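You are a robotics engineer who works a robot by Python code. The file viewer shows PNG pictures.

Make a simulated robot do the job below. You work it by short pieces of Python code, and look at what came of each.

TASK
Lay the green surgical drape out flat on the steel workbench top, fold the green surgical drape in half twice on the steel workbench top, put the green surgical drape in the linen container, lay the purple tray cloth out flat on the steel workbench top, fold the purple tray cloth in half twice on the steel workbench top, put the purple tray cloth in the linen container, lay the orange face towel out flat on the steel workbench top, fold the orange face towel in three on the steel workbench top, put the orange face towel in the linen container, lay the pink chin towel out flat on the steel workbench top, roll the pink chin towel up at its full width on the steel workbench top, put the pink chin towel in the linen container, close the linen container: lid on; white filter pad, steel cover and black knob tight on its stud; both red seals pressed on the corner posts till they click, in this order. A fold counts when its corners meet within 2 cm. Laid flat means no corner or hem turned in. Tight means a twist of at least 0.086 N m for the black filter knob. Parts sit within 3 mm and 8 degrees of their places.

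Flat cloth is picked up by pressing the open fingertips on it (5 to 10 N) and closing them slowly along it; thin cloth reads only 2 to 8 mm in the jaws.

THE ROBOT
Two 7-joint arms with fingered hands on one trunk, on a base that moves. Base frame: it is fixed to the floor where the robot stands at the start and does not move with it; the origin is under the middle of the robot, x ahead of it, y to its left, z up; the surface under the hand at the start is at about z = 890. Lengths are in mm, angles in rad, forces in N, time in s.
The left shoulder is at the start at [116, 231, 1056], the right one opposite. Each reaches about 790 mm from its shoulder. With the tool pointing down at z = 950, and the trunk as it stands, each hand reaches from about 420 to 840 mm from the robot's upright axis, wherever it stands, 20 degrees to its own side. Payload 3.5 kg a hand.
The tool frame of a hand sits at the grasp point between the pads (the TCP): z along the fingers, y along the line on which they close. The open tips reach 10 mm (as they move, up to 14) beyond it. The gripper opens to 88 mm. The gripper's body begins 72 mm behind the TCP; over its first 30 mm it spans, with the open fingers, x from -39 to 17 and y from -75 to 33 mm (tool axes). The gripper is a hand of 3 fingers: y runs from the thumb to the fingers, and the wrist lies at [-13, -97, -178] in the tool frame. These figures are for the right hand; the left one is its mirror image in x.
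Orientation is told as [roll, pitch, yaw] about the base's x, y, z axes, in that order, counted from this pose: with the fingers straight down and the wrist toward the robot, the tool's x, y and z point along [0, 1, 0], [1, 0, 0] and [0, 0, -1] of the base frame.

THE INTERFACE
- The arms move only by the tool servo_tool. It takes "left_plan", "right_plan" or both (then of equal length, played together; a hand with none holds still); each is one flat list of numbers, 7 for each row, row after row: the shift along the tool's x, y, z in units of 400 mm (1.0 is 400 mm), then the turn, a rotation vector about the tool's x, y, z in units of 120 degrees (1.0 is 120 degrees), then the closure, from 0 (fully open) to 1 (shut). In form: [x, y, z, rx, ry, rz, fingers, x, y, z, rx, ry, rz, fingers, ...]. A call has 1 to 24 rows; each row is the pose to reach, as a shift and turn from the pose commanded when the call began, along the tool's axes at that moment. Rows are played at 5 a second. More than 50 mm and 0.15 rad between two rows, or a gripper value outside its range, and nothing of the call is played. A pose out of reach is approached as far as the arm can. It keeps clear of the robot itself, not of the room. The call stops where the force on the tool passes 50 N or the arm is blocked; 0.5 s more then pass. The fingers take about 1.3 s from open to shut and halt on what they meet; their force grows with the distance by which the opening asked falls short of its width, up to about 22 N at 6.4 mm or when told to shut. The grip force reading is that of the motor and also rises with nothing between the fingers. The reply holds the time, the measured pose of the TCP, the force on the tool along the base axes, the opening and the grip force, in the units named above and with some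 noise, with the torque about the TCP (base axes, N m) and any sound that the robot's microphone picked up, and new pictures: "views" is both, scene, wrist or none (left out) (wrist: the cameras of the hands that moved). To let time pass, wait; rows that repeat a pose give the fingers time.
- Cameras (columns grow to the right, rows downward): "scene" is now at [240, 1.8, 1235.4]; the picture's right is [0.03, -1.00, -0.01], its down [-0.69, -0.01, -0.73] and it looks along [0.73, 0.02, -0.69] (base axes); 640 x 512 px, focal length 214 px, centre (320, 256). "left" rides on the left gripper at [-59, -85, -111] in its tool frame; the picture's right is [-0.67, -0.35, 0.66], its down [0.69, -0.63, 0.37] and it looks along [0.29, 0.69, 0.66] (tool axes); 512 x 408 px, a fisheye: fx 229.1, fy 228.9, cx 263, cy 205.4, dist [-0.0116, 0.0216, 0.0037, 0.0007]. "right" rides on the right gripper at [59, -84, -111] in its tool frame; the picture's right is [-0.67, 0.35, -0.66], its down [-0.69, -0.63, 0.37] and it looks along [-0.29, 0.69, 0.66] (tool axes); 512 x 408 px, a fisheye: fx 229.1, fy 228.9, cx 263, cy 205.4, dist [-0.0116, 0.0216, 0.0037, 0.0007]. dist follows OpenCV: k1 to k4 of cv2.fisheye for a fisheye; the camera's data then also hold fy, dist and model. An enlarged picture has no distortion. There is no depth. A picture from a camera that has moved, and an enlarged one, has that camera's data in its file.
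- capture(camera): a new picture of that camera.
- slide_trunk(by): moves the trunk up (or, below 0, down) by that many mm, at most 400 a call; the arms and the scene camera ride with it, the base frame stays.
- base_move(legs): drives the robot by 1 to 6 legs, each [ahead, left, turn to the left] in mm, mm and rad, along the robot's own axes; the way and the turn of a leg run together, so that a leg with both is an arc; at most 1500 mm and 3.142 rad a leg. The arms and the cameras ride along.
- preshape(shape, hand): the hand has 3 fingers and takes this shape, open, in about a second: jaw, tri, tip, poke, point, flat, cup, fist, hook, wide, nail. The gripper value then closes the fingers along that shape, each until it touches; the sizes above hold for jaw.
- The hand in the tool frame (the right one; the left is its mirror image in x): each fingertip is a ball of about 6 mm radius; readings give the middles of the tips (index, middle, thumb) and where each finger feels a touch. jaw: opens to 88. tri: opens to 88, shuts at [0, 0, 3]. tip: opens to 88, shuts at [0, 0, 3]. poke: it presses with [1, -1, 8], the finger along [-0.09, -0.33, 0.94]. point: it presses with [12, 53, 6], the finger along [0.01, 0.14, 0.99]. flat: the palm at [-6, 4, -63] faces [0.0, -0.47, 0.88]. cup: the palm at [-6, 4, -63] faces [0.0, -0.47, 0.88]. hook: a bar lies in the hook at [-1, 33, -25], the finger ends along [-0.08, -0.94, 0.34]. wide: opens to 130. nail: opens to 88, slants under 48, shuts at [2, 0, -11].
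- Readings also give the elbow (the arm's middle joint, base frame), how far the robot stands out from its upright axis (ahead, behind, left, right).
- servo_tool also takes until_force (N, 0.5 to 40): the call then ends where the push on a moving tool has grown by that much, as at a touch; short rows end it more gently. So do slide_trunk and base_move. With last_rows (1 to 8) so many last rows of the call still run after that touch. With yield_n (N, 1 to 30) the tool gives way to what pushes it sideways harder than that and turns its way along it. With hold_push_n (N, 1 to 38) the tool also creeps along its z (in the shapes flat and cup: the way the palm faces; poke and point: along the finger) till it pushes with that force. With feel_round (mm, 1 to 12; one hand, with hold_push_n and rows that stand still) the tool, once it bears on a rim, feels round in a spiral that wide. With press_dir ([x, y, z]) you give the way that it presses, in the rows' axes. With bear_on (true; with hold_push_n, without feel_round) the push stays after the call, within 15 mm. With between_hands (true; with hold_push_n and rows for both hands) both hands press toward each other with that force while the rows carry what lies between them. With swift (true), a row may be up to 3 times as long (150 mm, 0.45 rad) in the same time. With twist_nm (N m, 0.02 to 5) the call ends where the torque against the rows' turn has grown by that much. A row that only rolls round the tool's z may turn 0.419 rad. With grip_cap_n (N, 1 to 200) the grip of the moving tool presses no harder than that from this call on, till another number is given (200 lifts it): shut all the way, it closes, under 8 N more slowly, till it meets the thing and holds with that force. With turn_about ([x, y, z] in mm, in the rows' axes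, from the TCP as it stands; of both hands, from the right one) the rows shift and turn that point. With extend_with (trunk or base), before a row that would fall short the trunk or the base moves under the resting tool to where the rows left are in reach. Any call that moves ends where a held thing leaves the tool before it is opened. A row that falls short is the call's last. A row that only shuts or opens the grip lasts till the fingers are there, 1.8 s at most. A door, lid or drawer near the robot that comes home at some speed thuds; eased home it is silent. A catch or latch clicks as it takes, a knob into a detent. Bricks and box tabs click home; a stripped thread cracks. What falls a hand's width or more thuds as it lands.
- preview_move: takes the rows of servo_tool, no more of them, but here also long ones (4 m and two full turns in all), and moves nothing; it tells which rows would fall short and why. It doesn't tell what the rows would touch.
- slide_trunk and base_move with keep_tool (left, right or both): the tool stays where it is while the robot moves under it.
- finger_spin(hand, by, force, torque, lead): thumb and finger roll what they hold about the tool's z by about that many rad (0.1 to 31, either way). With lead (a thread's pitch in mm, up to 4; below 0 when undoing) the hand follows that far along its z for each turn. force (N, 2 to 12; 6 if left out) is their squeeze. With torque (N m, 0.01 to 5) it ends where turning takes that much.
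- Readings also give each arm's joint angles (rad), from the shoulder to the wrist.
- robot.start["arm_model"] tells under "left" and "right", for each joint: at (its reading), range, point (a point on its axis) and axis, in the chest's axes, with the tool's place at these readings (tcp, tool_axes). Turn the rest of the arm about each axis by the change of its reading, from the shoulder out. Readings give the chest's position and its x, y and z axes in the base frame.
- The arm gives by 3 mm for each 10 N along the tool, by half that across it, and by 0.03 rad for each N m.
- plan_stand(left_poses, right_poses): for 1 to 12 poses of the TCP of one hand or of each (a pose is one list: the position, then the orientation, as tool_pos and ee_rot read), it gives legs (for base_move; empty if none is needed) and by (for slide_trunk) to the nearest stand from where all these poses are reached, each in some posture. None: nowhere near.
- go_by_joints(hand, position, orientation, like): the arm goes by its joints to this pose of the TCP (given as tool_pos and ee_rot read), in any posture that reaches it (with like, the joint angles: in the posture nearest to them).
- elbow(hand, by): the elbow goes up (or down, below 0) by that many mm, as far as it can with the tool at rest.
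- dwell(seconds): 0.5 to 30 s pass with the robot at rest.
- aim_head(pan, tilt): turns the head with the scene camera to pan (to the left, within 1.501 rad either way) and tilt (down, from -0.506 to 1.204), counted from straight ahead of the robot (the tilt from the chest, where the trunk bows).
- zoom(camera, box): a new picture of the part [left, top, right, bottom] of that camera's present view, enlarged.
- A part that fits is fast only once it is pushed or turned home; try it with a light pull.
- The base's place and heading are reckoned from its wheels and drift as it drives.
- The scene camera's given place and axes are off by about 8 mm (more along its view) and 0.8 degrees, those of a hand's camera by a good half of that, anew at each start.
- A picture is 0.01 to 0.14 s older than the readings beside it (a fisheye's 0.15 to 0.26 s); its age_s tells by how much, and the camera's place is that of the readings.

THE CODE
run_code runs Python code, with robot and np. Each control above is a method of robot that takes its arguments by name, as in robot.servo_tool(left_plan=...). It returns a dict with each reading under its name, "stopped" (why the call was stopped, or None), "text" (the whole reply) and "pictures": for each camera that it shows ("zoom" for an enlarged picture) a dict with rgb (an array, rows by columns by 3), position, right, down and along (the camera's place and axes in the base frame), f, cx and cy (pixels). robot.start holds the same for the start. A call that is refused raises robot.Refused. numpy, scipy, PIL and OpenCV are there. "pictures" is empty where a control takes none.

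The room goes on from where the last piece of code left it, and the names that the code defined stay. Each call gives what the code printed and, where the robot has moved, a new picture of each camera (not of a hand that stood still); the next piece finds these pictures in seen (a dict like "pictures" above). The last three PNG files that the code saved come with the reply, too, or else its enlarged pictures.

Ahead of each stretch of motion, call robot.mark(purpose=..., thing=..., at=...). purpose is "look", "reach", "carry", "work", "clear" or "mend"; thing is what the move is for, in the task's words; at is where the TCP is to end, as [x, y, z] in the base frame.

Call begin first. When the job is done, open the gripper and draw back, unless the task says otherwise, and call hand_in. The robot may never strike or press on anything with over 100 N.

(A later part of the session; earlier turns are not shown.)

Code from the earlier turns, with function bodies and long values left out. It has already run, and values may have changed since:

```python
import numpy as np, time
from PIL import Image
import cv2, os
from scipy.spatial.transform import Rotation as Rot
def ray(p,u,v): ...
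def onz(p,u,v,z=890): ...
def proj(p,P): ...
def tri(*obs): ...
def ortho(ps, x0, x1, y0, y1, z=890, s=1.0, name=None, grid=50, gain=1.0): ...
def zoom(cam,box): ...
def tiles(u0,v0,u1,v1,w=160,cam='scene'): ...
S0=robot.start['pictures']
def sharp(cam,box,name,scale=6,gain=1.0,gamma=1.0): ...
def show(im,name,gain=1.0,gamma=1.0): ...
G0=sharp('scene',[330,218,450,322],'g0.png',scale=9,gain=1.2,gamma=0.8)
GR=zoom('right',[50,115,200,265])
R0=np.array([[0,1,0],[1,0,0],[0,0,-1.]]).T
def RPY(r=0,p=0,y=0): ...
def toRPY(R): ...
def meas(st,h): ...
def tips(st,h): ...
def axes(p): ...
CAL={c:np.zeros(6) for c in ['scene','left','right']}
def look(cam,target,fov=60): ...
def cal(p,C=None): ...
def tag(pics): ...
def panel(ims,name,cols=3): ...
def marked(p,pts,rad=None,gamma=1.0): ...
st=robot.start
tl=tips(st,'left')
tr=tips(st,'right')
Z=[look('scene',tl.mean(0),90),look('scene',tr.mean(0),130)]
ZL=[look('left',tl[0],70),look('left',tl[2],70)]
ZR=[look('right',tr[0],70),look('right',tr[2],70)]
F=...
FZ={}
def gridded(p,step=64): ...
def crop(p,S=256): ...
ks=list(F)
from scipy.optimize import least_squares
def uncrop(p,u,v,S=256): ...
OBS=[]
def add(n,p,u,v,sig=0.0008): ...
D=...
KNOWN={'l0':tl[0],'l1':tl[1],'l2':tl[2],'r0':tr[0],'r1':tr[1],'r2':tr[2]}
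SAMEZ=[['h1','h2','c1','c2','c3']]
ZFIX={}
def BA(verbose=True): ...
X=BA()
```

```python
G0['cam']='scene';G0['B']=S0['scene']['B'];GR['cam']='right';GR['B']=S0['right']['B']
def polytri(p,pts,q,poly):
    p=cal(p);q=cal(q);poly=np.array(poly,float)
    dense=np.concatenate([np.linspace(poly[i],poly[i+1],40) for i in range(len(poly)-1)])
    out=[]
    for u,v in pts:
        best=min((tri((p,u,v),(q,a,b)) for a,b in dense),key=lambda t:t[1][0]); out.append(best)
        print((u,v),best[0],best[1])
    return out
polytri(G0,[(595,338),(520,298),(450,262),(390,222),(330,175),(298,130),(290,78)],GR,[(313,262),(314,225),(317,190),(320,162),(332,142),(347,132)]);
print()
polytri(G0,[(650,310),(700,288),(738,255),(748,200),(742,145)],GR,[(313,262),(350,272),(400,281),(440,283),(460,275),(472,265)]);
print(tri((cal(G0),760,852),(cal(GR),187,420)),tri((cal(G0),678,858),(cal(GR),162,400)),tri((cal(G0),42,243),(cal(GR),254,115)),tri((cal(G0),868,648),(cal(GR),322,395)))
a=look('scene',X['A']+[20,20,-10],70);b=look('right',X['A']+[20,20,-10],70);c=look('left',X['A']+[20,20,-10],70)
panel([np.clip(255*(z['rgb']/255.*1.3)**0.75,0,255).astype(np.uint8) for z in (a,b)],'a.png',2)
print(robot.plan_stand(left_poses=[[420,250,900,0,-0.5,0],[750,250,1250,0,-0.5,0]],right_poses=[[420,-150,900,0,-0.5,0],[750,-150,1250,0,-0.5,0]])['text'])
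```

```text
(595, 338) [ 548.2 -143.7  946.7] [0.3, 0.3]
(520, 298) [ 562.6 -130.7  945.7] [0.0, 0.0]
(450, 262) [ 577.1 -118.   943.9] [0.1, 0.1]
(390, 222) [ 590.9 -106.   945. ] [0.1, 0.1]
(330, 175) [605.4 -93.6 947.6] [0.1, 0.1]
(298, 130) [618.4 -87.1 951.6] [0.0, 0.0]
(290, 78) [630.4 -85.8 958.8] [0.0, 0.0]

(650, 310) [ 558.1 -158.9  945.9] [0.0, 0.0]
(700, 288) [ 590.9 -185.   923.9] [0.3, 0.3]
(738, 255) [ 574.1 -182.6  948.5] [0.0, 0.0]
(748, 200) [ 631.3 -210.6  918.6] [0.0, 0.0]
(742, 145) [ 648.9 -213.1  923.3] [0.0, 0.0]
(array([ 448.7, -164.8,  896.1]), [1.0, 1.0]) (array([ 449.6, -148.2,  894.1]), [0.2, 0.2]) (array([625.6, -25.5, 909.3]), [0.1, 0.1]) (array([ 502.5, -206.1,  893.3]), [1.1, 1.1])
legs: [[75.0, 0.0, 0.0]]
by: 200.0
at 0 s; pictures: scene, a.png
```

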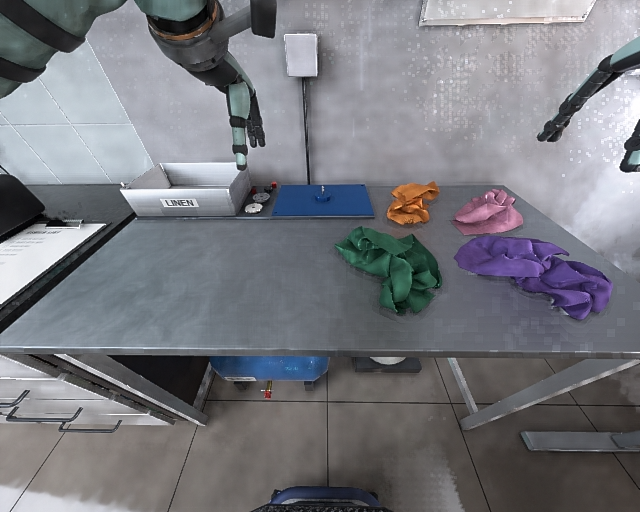

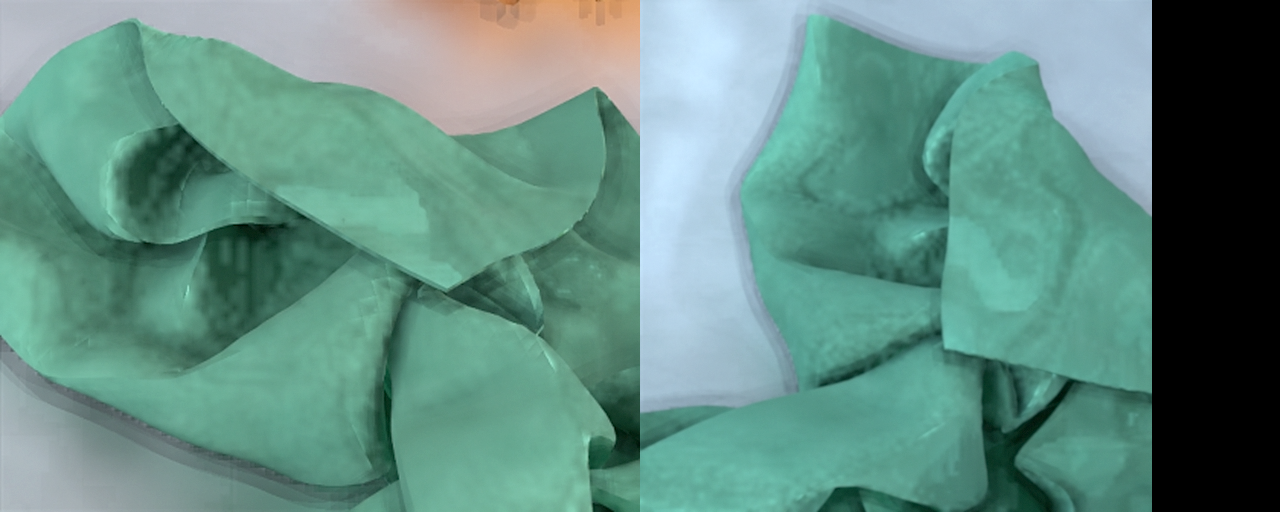

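```python
from scipy.interpolate import PchipInterpolator, CubicHermiteSpline
ST=dict(robot.start); GR_={'left':0.0,'right':0.0}; CMD={h:meas(ST,h) for h in GR_}
def gw(w): return float(np.clip(1-w/88.,0,1))
def upd(r,exact=None):
    global ST
    ST={**ST,**{k:v for k,v in r.items() if k not in('pictures',)}}
    for h in ('left','right'):
        p,R=meas(ST,h)
        if exact and h in exact and not r.get('stopped') and np.linalg.norm(exact[h][0]-p)<5: CMD[h]=exact[h]
        elif exact and h not in exact and np.linalg.norm(CMD[h][0]-p)<5: pass
        else:
            f=R.T@np.array(ST[h+'_force']); f=np.where(np.abs(f)>1.5,f,0)
            CMD[h]=(p-R@(f*np.array([.15,.15,.3])),R)
    return r
def rep(r=None,hs=('left','right')):
    if r is not None:
        ex=[l for l in r['text'].split('\n') if not l.startswith(('left_','right_','clock','trunk travel','robot x','stands out','chest','head pan'))]
        if ex: print(' | '.join(ex))
    for h in hs:
        tc={k:v for k,v in (r or {}).items() if k.startswith(h) and 'touch' in k}
        print(h,ST[h+'_tool_pos'],ST[h+'_ee_rot'],'F',ST[h+'_force'],'w',ST[h+'_grip_width'],'gf',ST[h+'_grasp_force'],'elb',np.round(ST[h+'_elbow']).tolist(),'q',np.round(ST[h+'_joint angles'],2).tolist(),tc or '')
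def W(p=None,rpy=None,g=None,R=None,v=None):
    return dict(p=None if p is None else np.array(p,float),R=RPY(*rpy) if rpy is not None else R,g=g,v=v)
def plan(L=None,R=None,v=42,w=0.125,start=None):
    ws={h:x for h,x in (('left',L),('right',R)) if x}
    n=max(len(x) for x in ws.values());K={}
    for h,x in ws.items():
        p,Rm=(start or CMD)[h];g=GR_[h];k=[(p,Rm,g)]
        for a in list(x)+[W()]*(n-len(x)):
            p=p if a['p'] is None else a['p'];Rm=Rm if a['R'] is None else a['R'];g=g if a['g'] is None else a['g'];k.append((p,Rm,g))
        K[h]=k
    T=[0]
    for i in range(n):
        vs=[x[i]['v'] for x in ws.values() if i<len(x) and x[i]['v']];vv=min(vs) if vs else v
        T.append(T[-1]+max(0.5,max(max(np.linalg.norm(k[i+1][0]-k[i][0])/vv,Rot.from_matrix(k[i][1].T@k[i+1][1]).magnitude()/w,abs(k[i+1][2]-k[i][2])/0.16) for k in K.values())))
    T=np.array(T);N=int(np.ceil(T[-1]+1))
    while True:
        s=np.arange(N+1)/N;e=min(0.3,1.2/N)
        ss=np.where(s<e,s*s/(2*e),np.where(s>1-e,1-e-(1-s)**2/(2*e),s-e/2))/(1-e);t=np.clip(ss*T[-1],0,T[-1])
        out={};ok=True
        for h,k in K.items():
            P=PchipInterpolator(T,np.array([a[0] for a in k]))(t)
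            from scipy.spatial.transform import Slerp
            Rs=Slerp(T,Rot.from_matrix([a[1] for a in k]))(t);G=np.interp(t,T,[a[2] for a in k])
            if np.linalg.norm(np.diff(P,axis=0),axis=1).max()>48.5 or (Rs[:-1].inv()*Rs[1:]).magnitude().max()>0.146: ok=False
            out[h]=[(P[i],Rs[i].as_matrix(),float(G[i])) for i in range(1,N+1)]
        if ok: return out
        N+=1
def rows(h,seq):
    p0,Rm=CMD[h];o=[]
    for p,R,g in seq:
        o+=list(Rm.T@(p-p0)/400)+list(Rot.from_matrix(Rm.T@R).as_rotvec()/np.radians(120))+[float(np.clip(g,0,1))]
    return [float(x) for x in o]
def play(pl,**kw):
    N=len(next(iter(pl.values())));nc=int(np.ceil(N/24));sz=int(np.ceil(N/nc))
    for i in range(0,N,sz):
        r=robot.servo_tool(**{h+'_plan':rows(h,s[i:i+sz]) for h,s in pl.items()},**kw)
        ex={h:s[i:i+sz][-1][:2] for h,s in pl.items()}
        for h,s in pl.items(): GR_[h]=s[i:i+sz][-1][2]
        upd(r,{} if False else (None if any(k in kw for k in('hold_push_n','yield_n','turn_about')) else ex))
        if r['stopped']: break
    return r
def go(L=None,R=None,v=42,w=0.125,quiet=False,**kw):
    pl=plan(L,R,v,w);r=play(pl,**kw)
    if not quiet or r['stopped']: rep(r,list(pl))
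    return r
def prev(L=None,R=None):
    pl=plan(L,R);N=len(next(iter(pl.values())));idx=sorted(set(np.linspace(0,N-1,min(N,24)).round().astype(int)))
    r=robot.preview_move(**{h+'_plan':rows(h,[s[i] for i in idx]) for h,s in pl.items()});print(N,'rows:',r['text']);return r
def hold(h,g,n=1,**kw):
    hs=[h] if isinstance(h,str) else h
    pl={a:[(CMD[a][0],CMD[a][1],GR_[a]+(g-GR_[a])*(i+1)/n) for i in range(n)] for a in hs}
    r=play(pl,**kw);rep(r,hs);return r
RA=RPY(0,-0.7,-0.75);PA=np.array([586,-126,944.])
print(PA+RA@[0,-24,3],PA+RA@[0,24,3],PA+RA@[-13,-97,-178])
print(tri((cal(G0),500,312),(cal(GR),312,238)),tri((cal(G0),345,415),(cal(GR),245,226)),tri((cal(G0),335,345),(cal(GR),290,212)))
prev(L=[W(PA-RA[:,2]*70,R=RA,g=gw(36)),W(PA)],R=[W([500,-330,1080],[0.9,0,0])])
```

```text
[ 574.  -114.8  926.2] [ 600.8 -139.8  957.2] [ 439.    -6.8 1017.7]
(array([ 565.2, -128.3,  938.6]), [0.3, 0.3]) (array([551.9, -93.7, 917.8]), [0.7, 0.7]) (array([584.2, -97.1, 910.1]), [0.7, 0.7])
11 rows: every row is in reach
left fingertips at the last pose, as now bent (base frame): [[610.0, -154.0, 975.0], [621.0, -145.0, 975.0], [558.0, -98.0, 912.0]]
right fingertips at the last pose, as now bent (base frame): [[549.0, -325.0, 1084.0], [550.0, -333.0, 1073.0], [450.0, -329.0, 1081.0]]
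at 0 s; pictures: scene
```

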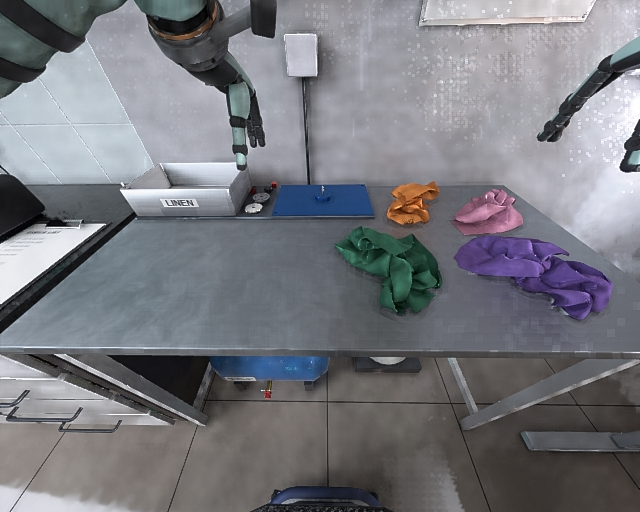

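```python
PA=np.array([591,-126,943.])
robot.mark(purpose='reach',thing='green surgical drape',at=PA.tolist())
r=go(L=[W(PA-RA[:,2]*50,R=RA,g=gw(36))])
print(ST['left_fingertips'])
tt=[PA+RA@np.array(t) for t in ST['left_fingertips']]
a=look('left',PA,150);b=look('scene',PA,90);c=look('right',PA,70)
panel([marked(z,tt+[PA]+list(tips(ST,'left')),None,0.7) for z in (a,c,b)],'a.png',3)
```

```text
left joints allow a turn about the tool's z of: [0.698, -1.396]
left [566.9, -101.6, 982.6] [0.005, -0.703, -0.753] F [-0.5, 0.0, 0.6] w 35.5 gf 0.1 elb [400.0, 314.0, 974.0] q [1.47, 0.63, -0.92, 1.96, 0.68, -1.12, 1.3] 
[[-4.6, 24.0, 4.8], [9.1, 24.3, 2.2], [0.0, -25.3, 1.9]]
at 3 s; pictures: scene, left, a.png
```

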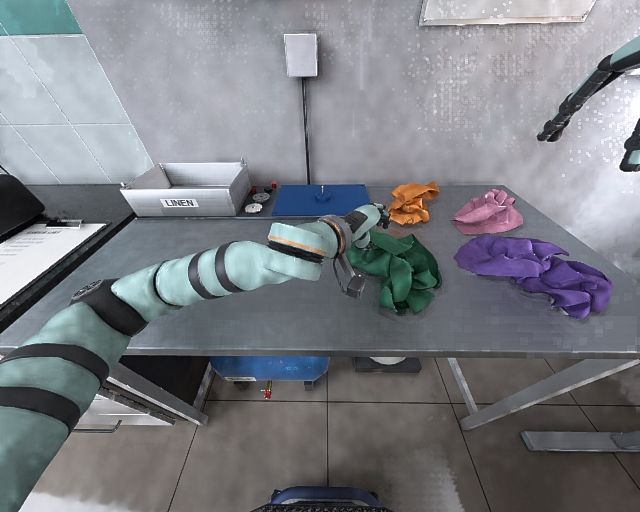

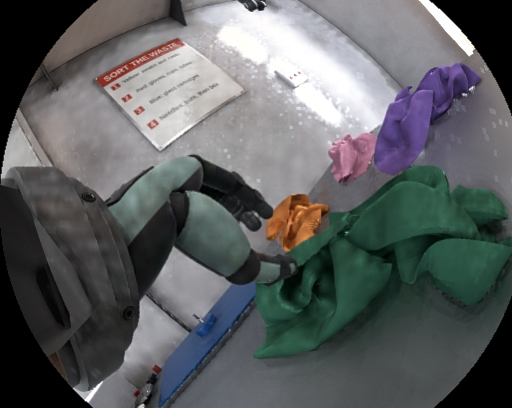

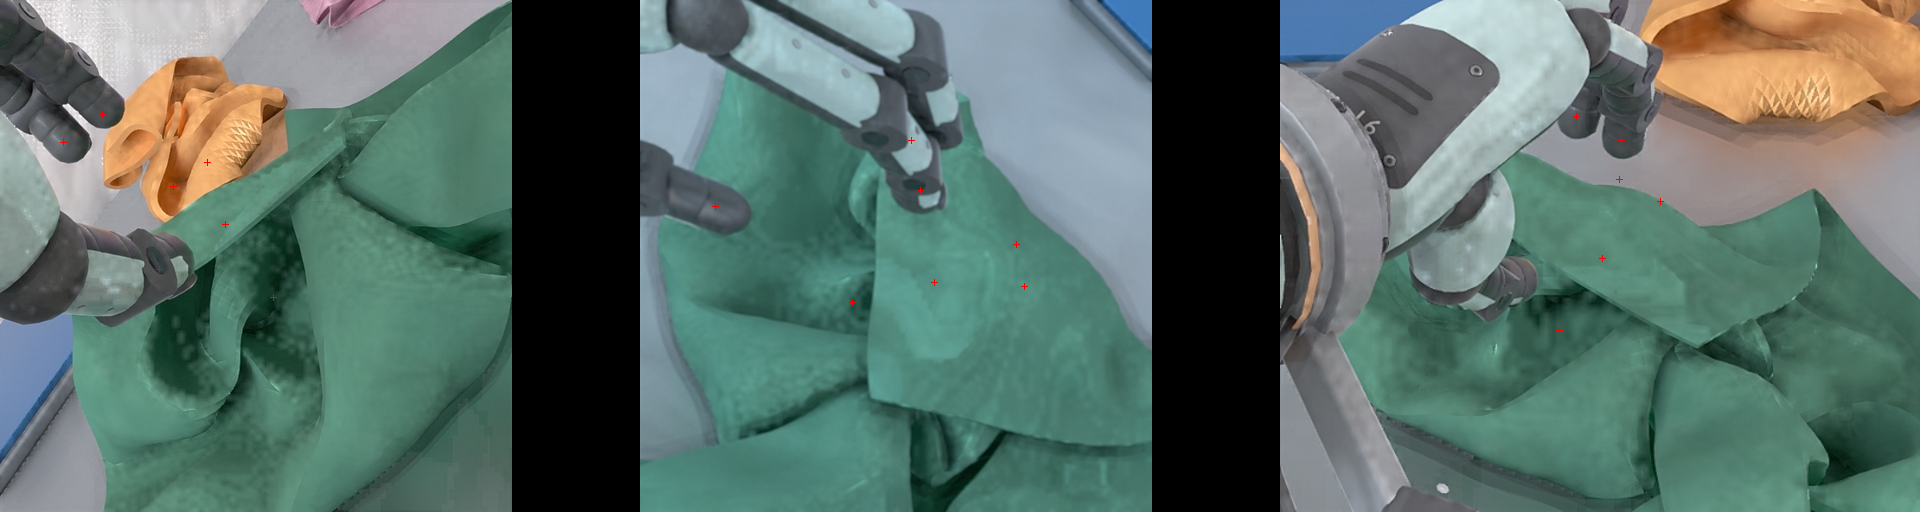

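```python
r=upd(robot.slide_trunk(by=200,keep_tool='both'));rep(r);print(ST['chest position'],ST['chest axes'],ST['trunk travel left (down, up)'])
if not r['stopped']:
    r=go(L=[W(PA,R=RA)],v=20)
    r=hold('left',1.0,n=4)
    print(r['text'])
    a=look('left',PA,120);c=look('right',PA,70)
    panel([marked(z,[],None,0.7) for z in (a,c)],'a.png',2)
```

```text
left [567.4, -100.7, 980.1] [0.002, -0.701, -0.749] F [0.7, 0.2, 0.5] w 35.5 gf 0.0 elb [281.0, 281.0, 1083.0] q [0.93, 0.36, -1.07, 1.39, -0.01, -0.44, 1.21] 
right [485.6, -280.5, 1162.9] [0.002, 0.004, 0.0] F [0.9, 0.2, 1.1] w 87.5 gf 0.0 elb [180.0, -494.0, 1356.0] q [1.62, 1.52, -1.4, 2.05, -2.19, 1.3, -2.49] 
[-13.9, -1.2, 1254.0] [[0.9989, 0.0, -0.0465], [0.0, 1.0, 0.0011], [0.0465, -0.0011, 0.9989]] [-328.0, 126.0]
left joints allow a turn about the tool's z of: [1.222, -0.698]
left [591.1, -127.2, 944.0] [-0.001, -0.701, -0.754] F [0.4, 0.5, -0.5] w 35.5 gf 0.0 elb [278.0, 227.0, 1072.0] q [0.93, 0.18, -1.02, 1.09, -0.16, -0.26, 1.17] 
left joints allow a turn about the tool's z of: [1.222, -0.698]
left [591.3, -127.0, 944.1] [0.001, -0.701, -0.754] F [1.3, 0.0, -0.2] w 0.1 gf 0.1 elb [278.0, 227.0, 1072.0] q [0.93, 0.18, -1.02, 1.09, -0.16, -0.26, 1.17] 
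clock: 9.9
left_tool_pos: [591.3, -127.0, 944.1]
left_ee_rot: [0.001, -0.701, -0.754]
left_force: [1.3, 0.0, -0.2]
left_mean force: [-0.12, 0.38, -0.03]
left_torque: [0.03, -0.01, 0.03]
left_grip_width: 0.1
left_grasp_force: 0.1
left_shape: jaw
left_fingertips: [[-4.7, 5.0, 4.1], [9.2, 6.2, 3.5], [0.1, -7.3, 3.7]]
left_joint angles: [0.93, 0.182, -1.016, 1.086, -0.162, -0.258, 1.171]
left_elbow: [278.4, 227.3, 1072.1]
right_tool_pos: [485.2, -281.5, 1165.0]
right_ee_rot: [0.002, 0.003, 0.0]
right_force: [-1.2, -0.7, 0.3]
right_mean force: [-0.06, -0.03, -0.21]
right_torque: [0.02, 0.0, -0.04]
right_grip_width: 87.5
right_grasp_force: 0.0
right_shape: jaw
right_fingertips: [[5.4, 48.9, 2.5], [-9.4, 49.7, 2.4], [0.0, -49.2, 1.3]]
right_joint angles: [1.625, 1.517, -1.405, 2.049, -2.189, 1.304, -2.496]
right_elbow: [179.7, -494.0, 1356.2]
left joints allow a turn about the tool's z of: [1.222, -0.698]
trunk travel left (down, up): [-328.0, 126.0]
robot x, y, heading: [-0.1, 1.6, 0.006]
stands out: [615.0, 230.0, 308.0, 566.0]
chest position: [-13.6, -1.4, 1253.9]
chest axes: [[0.9989, 0.0001, -0.0468], [0.0, 1.0, 0.0013], [0.0468, -0.0013, 0.9989]]
head pan, tilt: [0.026, 0.473]
at 11 s; pictures: scene, left, a.png
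```

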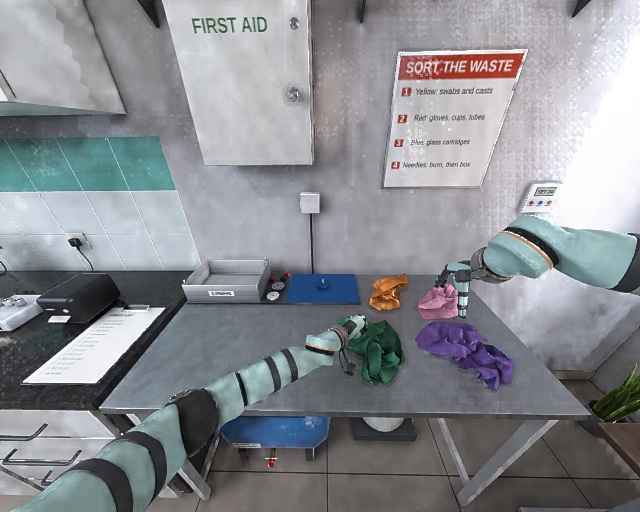

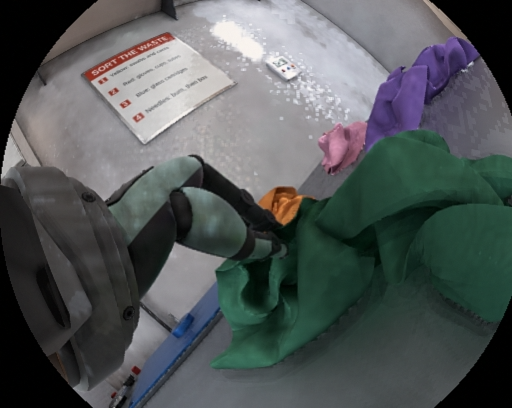

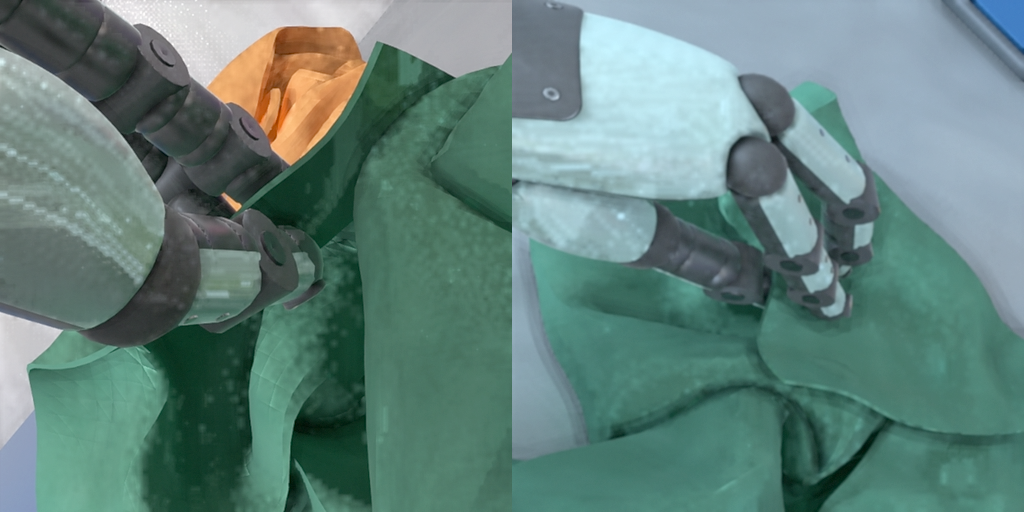

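```python
robot.mark(purpose='work',thing='green surgical drape',at=[540,80,1340])
r=go(L=[W([585,-100,1040]),W([560,10,1200]),W([540,80,1340],[0,-0.6,-0.5])],v=36)
print(r['text'][:400])
```

```text
left joints allow a turn about the tool's z of: [2.269, -1.396]
left [539.7, 80.2, 1341.9] [0.001, -0.599, -0.505] F [0.4, -0.6, -0.7] w 0.1 gf 22.4 elb [252.0, 430.0, 1380.0] q [1.78, 1.2, -1.2, 1.94, 1.3, -0.95, 1.25] 
clock: 14.5
left_tool_pos: [539.7, 80.2, 1341.9]
left_ee_rot: [0.001, -0.599, -0.505]
left_force: [0.4, -0.6, -0.7]
left_torque: [0.0, -0.03, 0.01]
left_grip_width: 0.1
left_grasp_force: 22.4
left_shape: jaw
left_fingertips: [[-5.2, 3.1, 4.4], [8.7, 3.4, 4.4], [-0.4, -8.7, 4.1]]
left_joint angles: [1.775, 1.197, -1.196, 1.936, 1.302, -0.948, 1.253]
left_elbow: [252.5, 430.3, 1380.4]
right_tool_pos
at 15 s; pictures: scene, left
```

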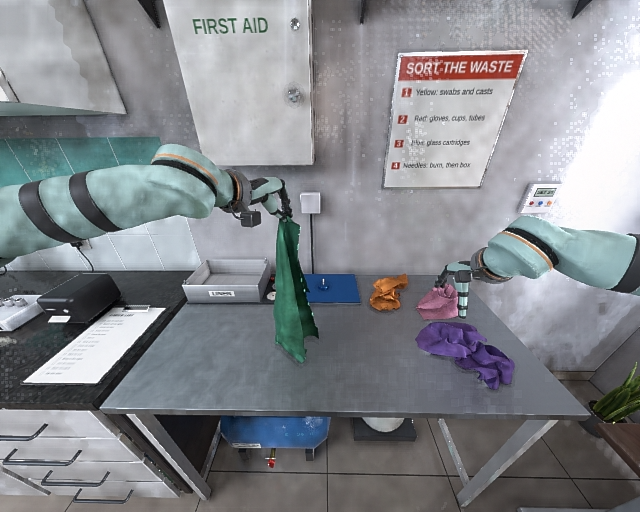

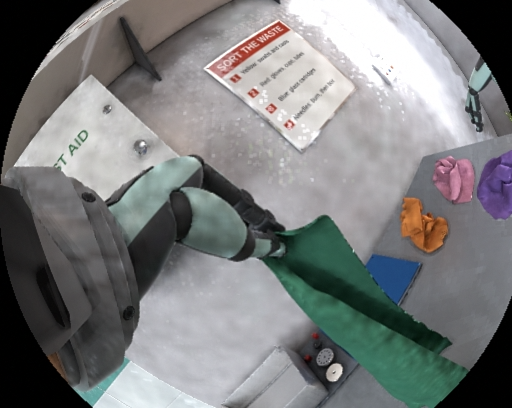

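```python
def sharp2(box,name,scale=6,gain=1.2,gamma=0.8):
    q=sharp('scene',box,name,scale,gain,gamma);q['cam']='scene';q['B']=axes(q);return q
def enh(z,gain=1.25,gamma=0.75): return np.clip(255*(z['rgb']/255.*gain)**gamma,0,255).astype(np.uint8)
H1=sharp2([245,195,345,375],'a.png',5)
a=look('left',np.array([550,50,1050.]),200);c=look('right',np.array([550,50,1050.]),200)
panel([enh(a),enh(c)],'b.png',2)
```

```text
at 18 s; pictures: a.png, b.png
```

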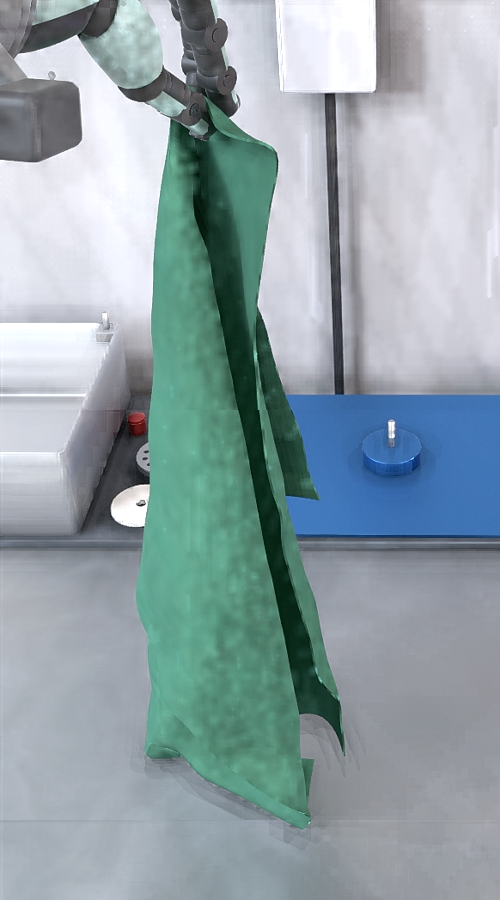

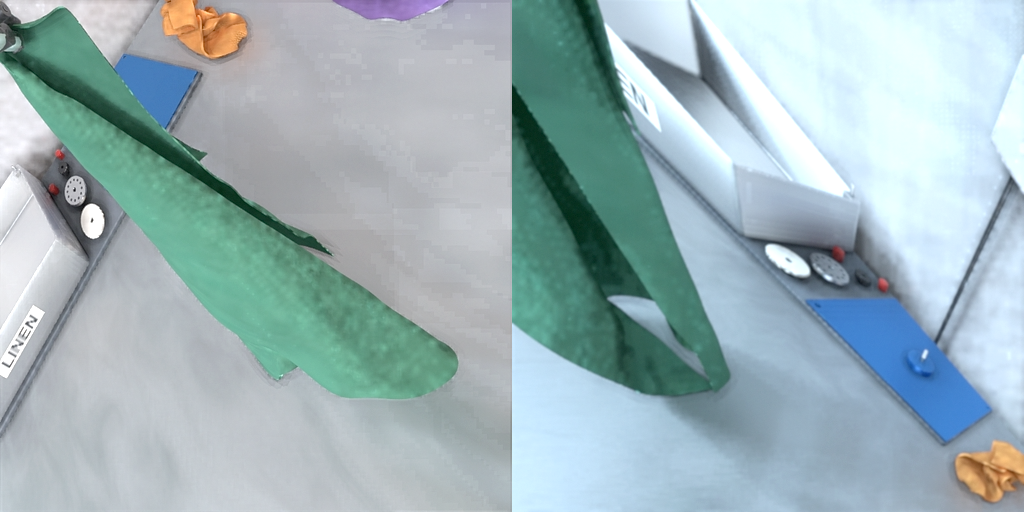

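```python
H1=sharp2([245,195,345,375],'a.png',5)
a=look('left',np.array([560,30,980.]),110);c=look('right',np.array([550,50,980.]),130)
panel([enh(a),enh(c)],'b.png',2)
for n,(u,v) in dict(c1=(320,498),B=(345,755),bot=(308,825),l=(150,755),A=(275,150)).items():
    q=cal(H1);o,d=ray(q,u,v);print(n,[ (o+d*(x-o[0])/d[0]).round().tolist() for x in (480,540,600)])
```

```text
c1 [[480.0, 34.0, 1181.0], [540.0, 39.0, 1131.0], [600.0, 44.0, 1082.0]]
B [[480.0, 27.0, 1010.0], [540.0, 31.0, 933.0], [600.0, 35.0, 856.0]]
bot [[480.0, 48.0, 953.0], [540.0, 56.0, 866.0], [600.0, 64.0, 780.0]]
l [[480.0, 129.0, 1009.0], [540.0, 149.0, 932.0], [600.0, 170.0, 855.0]]
A [[480.0, 44.0, 1344.0], [540.0, 51.0, 1321.0], [600.0, 58.0, 1298.0]]
at 18 s; pictures: a.png, b.png
```

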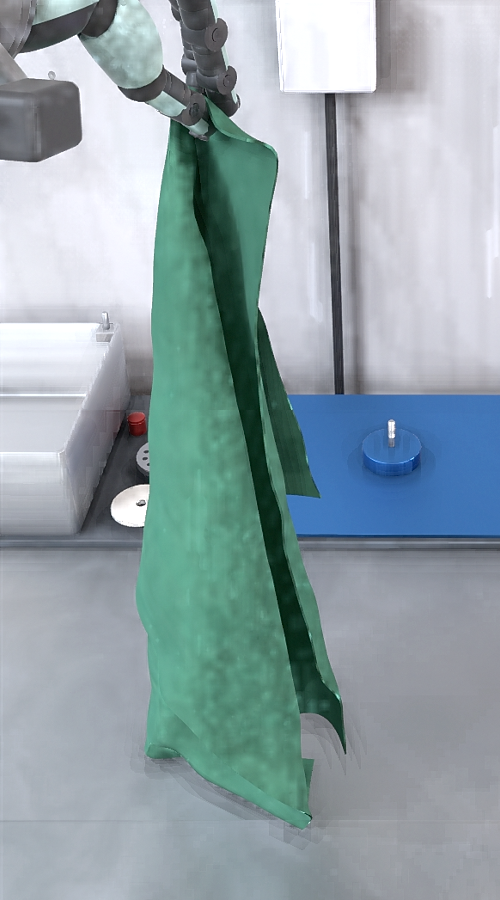

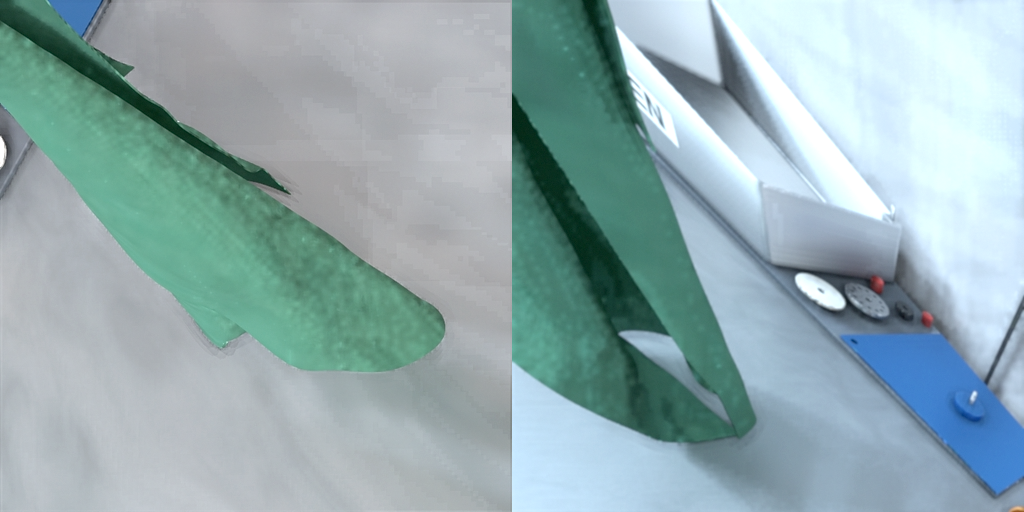

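```python
q=cal(H1)
print('c1',tri((q,320,498),(cal(a),133,67)))
print('B',tri((q,346,753),(cal(a),289,192)),tri((q,346,753),(cal(c),225,437)))
print('l',tri((q,150,755),(cal(a),222,347)))
b=look('scene',np.array([570,50,920.]),60)
c2=look('right',np.array([572,33,920.]),50)
a2=look('left',np.array([572,33,920.]),40)
panel([enh(b),enh(a2),enh(c2)],'b.png',3)
```

```text
c1 (array([ 553.3,   40.1, 1120.1]), [0.0, 0.0])
B (array([547.4,  30.6, 925.6]), [0.3, 0.3]) (array([550.7,  31. , 920.9]), [0.1, 0.1])
l (array([558.5, 156.4, 907.9]), [0.6, 0.6])
at 18 s; pictures: b.png
```

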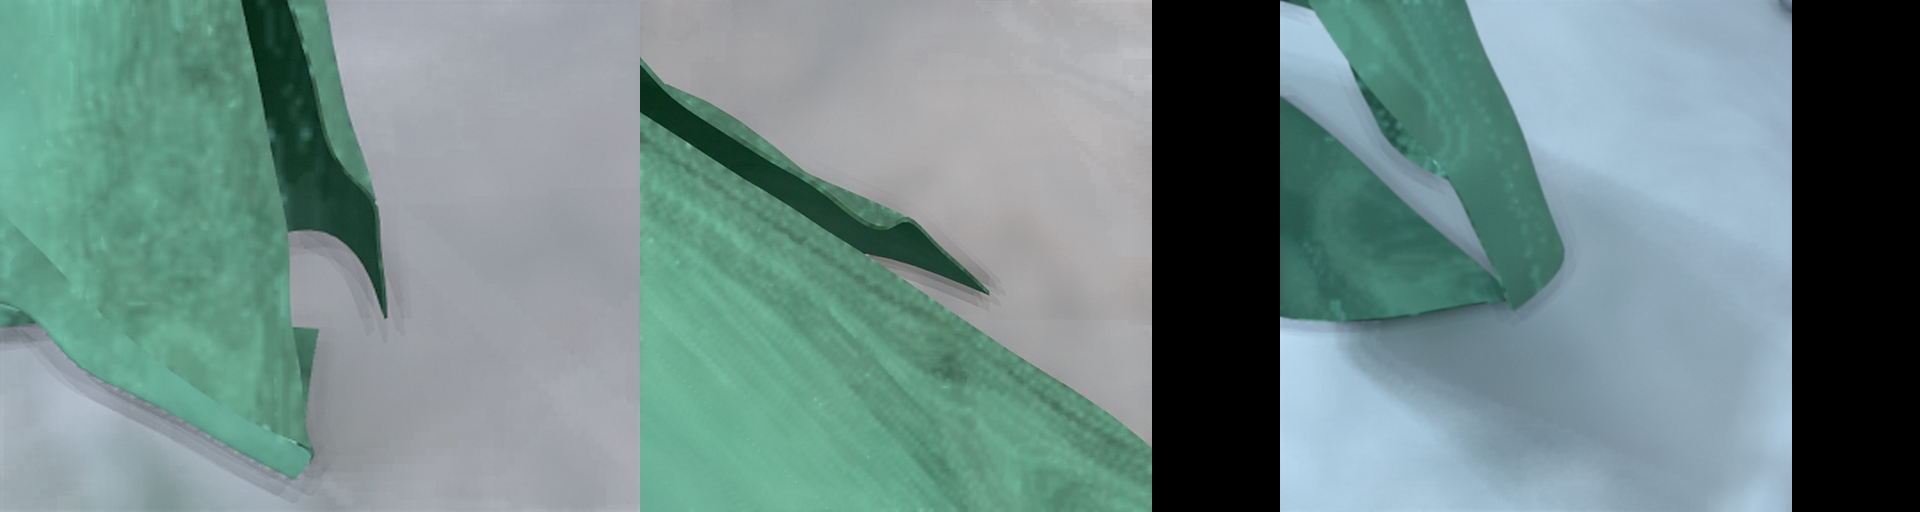

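```python
Lw=[W([540,90,1450],[0,-0.6,0.35])];Rw=[W([540,-110,1070],[1.2,0,0.0],g=gw(45))]
pv=prev(Lw,Rw)
if 'every row is in reach' in pv['text']:
    robot.mark(purpose='reach',thing='green surgical drape',at=[540,-110,1070])
    r=go(Lw,Rw,w=0.1)
    upd(robot.dwell(seconds=1.0))
    H1=sharp2([245,140,365,350],'a.png',4)
    c=look('right',np.array([560,50,1060.]),170)
    panel([enh(c)],'b.png',1)
```

```text
11 rows: every row is in reach
left fingertips at the last pose, as now bent (base frame): [[547.0, 85.0, 1449.0], [542.0, 100.0, 1449.0], [537.0, 88.0, 1444.0]]
right fingertips at the last pose, as now bent (base frame): [[588.0, -106.0, 1077.0], [589.0, -110.0, 1064.0], [489.0, -108.0, 1072.0]]
left joints allow a turn about the tool's z of: [2.443, -1.222] | right joints allow a turn about the tool's z of: [0.0, 0.0]
left [540.3, 89.2, 1450.5] [-0.002, -0.601, 0.346] F [-0.2, 0.6, 0.6] w 0.1 gf 22.0 elb [252.0, 300.0, 1486.0] q [2.29, 0.84, -1.46, 1.57, 1.71, -2.0, 2.11] 
right [540.5, -110.3, 1072.2] [1.2, -0.003, 0.002] F [0.3, 0.1, 0.8] w 44.9 gf 0.0 elb [223.0, -463.0, 1176.0] q [0.87, 1.07, -1.0, 1.73, -1.4, 0.2, -2.4]
at 23 s; pictures: scene, right, left, a.png, b.png
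```

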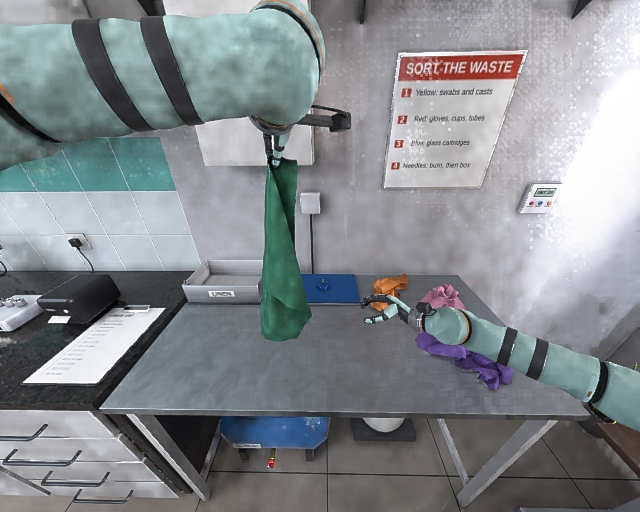

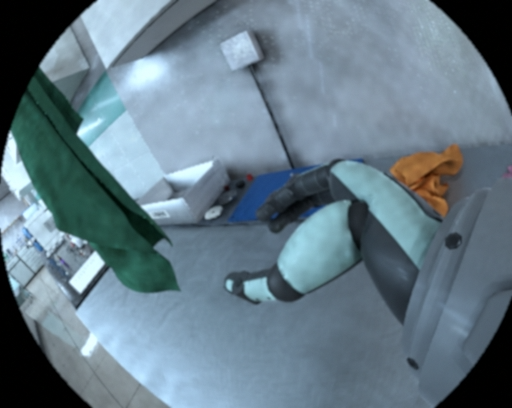

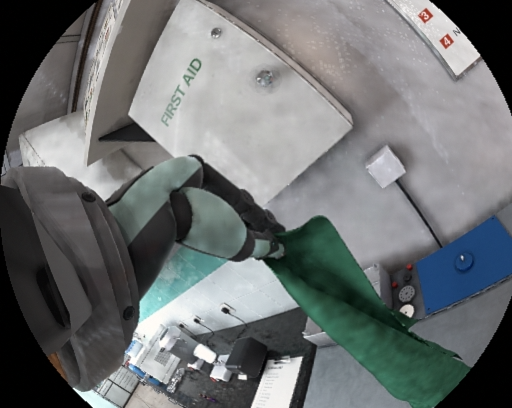

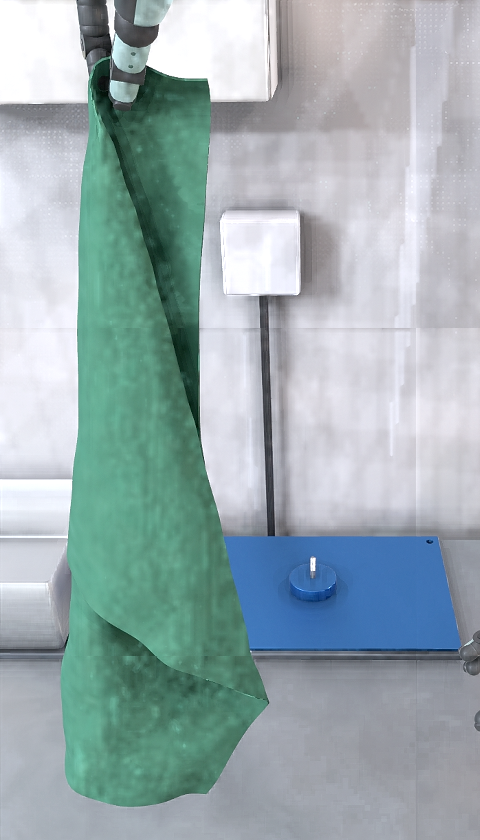

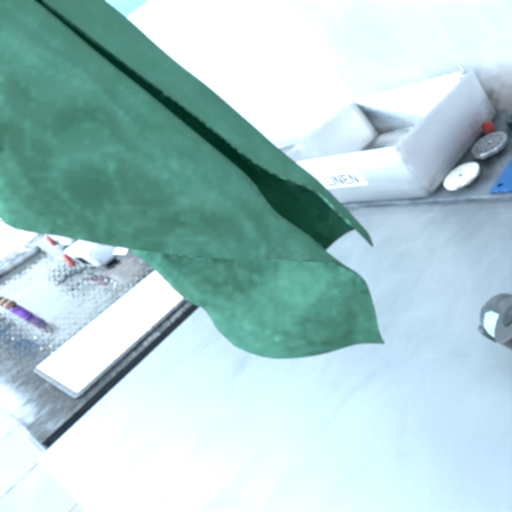

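```python
q=cal(H1);qc=cal(c)
for z in (1020,1030,1040,1050): print(onz(qc,372,246,z))
print('D',tri((q,210,793),(qc,383,343)),tri((q,268,703),(qc,325,260)))
c2=look('right',onz(qc,372,246,1035)+[0,10,20],70)
c3=look('right',np.array([560,50,1200.]),170)
a2=look('left',onz(qc,372,246,1035),90)
panel([enh(c2),enh(c3),enh(a2)],'b.png',3)
```

```text
[ 581.    71.7 1020. ]
[ 572.3   53.6 1030. ]
[ 563.7   35.6 1040. ]
[ 555.    17.6 1050. ]
D (array([545.4,  79.3, 961.1]), [0.2, 0.2]) (array([ 539.5,   32.8, 1057.7]), [0.7, 0.7])
at 23 s; pictures: b.png
```

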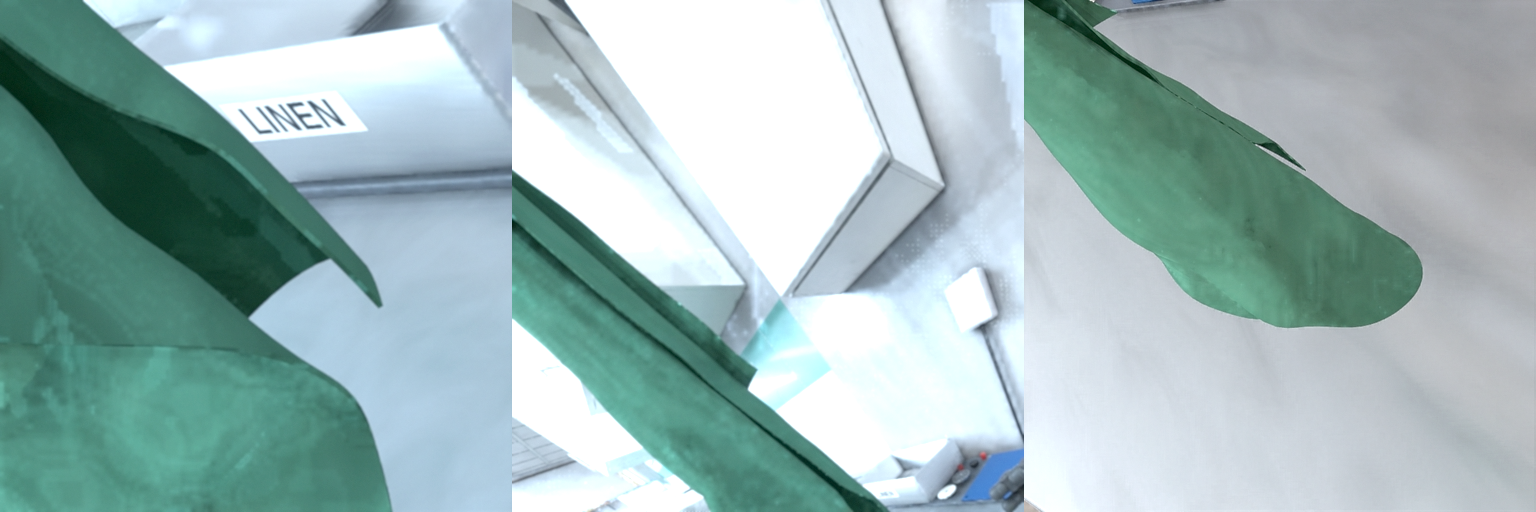

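```python
B,e=tri((cal(c2),381,307),(cal(a2),281,170));print(B,e)
polytri(a2,[(262,155),(246,143),(232,141),(200,124),(160,100)],c2,[(381,307),(330,258),(270,200),(215,152),(160,128),(100,105),(0,45)])
polytri(H1,[(268,703),(255,665),(240,600),(230,560)],c2,[(345,388),(250,320),(190,275),(120,220),(60,140),(0,85)]);
```

```text
[ 576.    60.5 1025.4] [0.2, 0.2]
(262, 155) [ 574.    60.9 1053.5] [0.0, 0.0]
(246, 143) [ 572.1   61.6 1075.2] [0.0, 0.0]
(232, 141) [ 577.8   71.  1060.8] [0.0, 0.0]
(200, 124) [ 582.6   82.3 1068.8] [0.9, 0.9]
(160, 100) [ 595.3  102.  1062.8] [4.4, 4.4]
(268, 703) [ 543.7   33.2 1054.4] [0.1, 0.1]
(255, 665) [ 542.3   40.7 1090.3] [0.0, 0.0]
(240, 600) [ 554.2   51.1 1122.2] [10.5, 10.5]
(230, 560) [ 564.5   58.7 1131.3] [23.5, 23.5]
at 23 s; pictures: none, as the robot has not moved
```

```python
RB=RPY(1.3,0,-0.1);PB=np.array([582,73,1041.])
Rw=[W(PB-RB[:,2]*60,R=RB,g=gw(28)),W(PB,v=20)]
pv=prev(R=Rw)
if 'every row is in reach' in pv['text']:
    robot.mark(purpose='reach',thing='green surgical drape',at=PB.tolist())
    r=go(R=Rw)
    c=look('right',PB,90);b=look('scene',PB,60);a=look('left',PB,50)
    panel([enh(c),enh(a),enh(b)],'b.png',3)
```

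```text
8 rows: every row is in reach
right fingertips at the last pose, as now bent (base frame): [[609.0, 75.0, 1045.0], [610.0, 71.0, 1032.0], [552.0, 79.0, 1041.0]]
right joints allow a turn about the tool's z of: [2.094, -1.396]
right [581.0, 73.9, 1041.4] [1.298, 0.002, -0.098] F [0.5, -0.4, 0.2] w 28.8 gf 0.0 elb [331.0, -304.0, 1213.0] q [1.39, 0.58, -1.7, 1.42, -0.61, -0.48, -2.4]
at 27 s; pictures: scene, right, b.png
```

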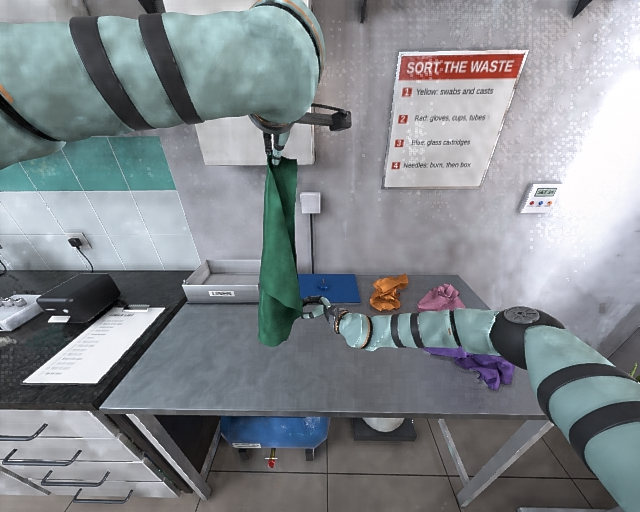

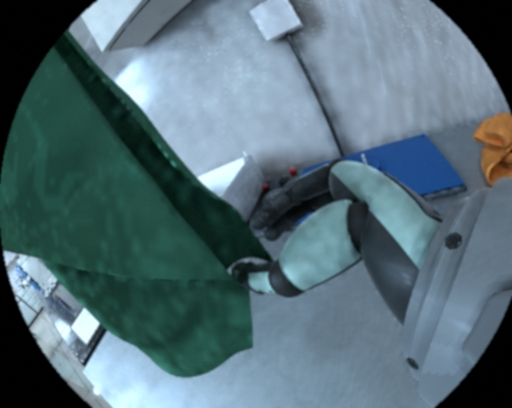

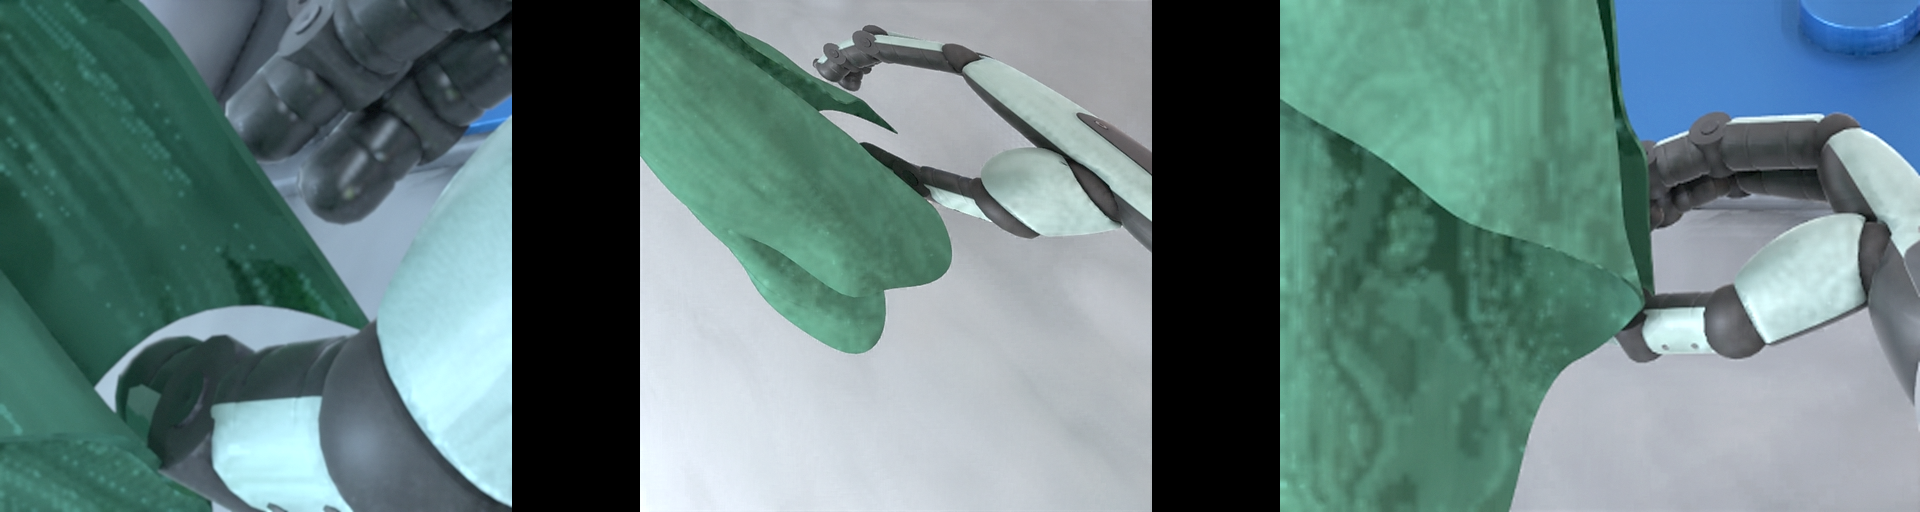

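```python
robot.mark(purpose='reach',thing='green surgical drape',at=(PB+[0,2,3]).tolist())
r=go(R=[W(PB+[0,2,3],g=gw(14)),W(g=1.0),W()],quiet=True)
r=hold('right',1.0,n=2)
Lw=[W([580,160,1370],[0,-0.65,-0.2]),W([640,215,1240],[0,-0.7,-0.8])]
Rw=[W([600,-30,1120],[0.9,-0.1,0.0]),W([640,-138,1260],[0.2,-0.5,0.2])]
pl=plan(Lw,Rw);print([round(float(np.linalg.norm(a[0]-b[0]))) for a,b in zip(pl['left'],pl['right'])], np.linalg.norm(CMD['left'][0]-CMD['right'][0]))
pv=prev(Lw,Rw)
if 'every row is in reach' in pv['text']:
    robot.mark(purpose='work',thing='green surgical drape',at=[640,-138,1260])
    r=go(Lw,Rw,w=0.1)
    H1=sharp2([200,190,420,350],'a.png',4)
```

```text
right joints allow a turn about the tool's z of: [2.094, -1.396]
right [580.2, 75.3, 1043.7] [1.298, 0.002, -0.098] F [-0.3, -0.6, 1.1] w 0.0 gf 21.8 elb [334.0, -306.0, 1223.0] q [1.4, 0.58, -1.71, 1.42, -0.59, -0.48, -2.4] 
[396, 370, 347, 329, 316, 306, 303, 306, 315, 328, 345, 354] 408.7465351535106
12 rows: right hand would fall short: row 12 (row 12: joint 3, 7 at its end (1 is at the shoulder); short by 11.0 mm and 0.052 rad; another posture of the arm reaches the last pose; with extend_with the robot looks for a place from which the rows are in reach)
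left fingertips at the last pose, as now bent (base frame): [[638.0, 208.0, 1239.0], [649.0, 218.0, 1239.0], [638.0, 218.0, 1233.0]]
right fingertips at the last pose, as now bent (base frame): [[640.0, -131.0, 1260.0], [641.0, -145.0, 1256.0], [635.0, -138.0, 1255.0]]
at 30 s; pictures: scene, right
```

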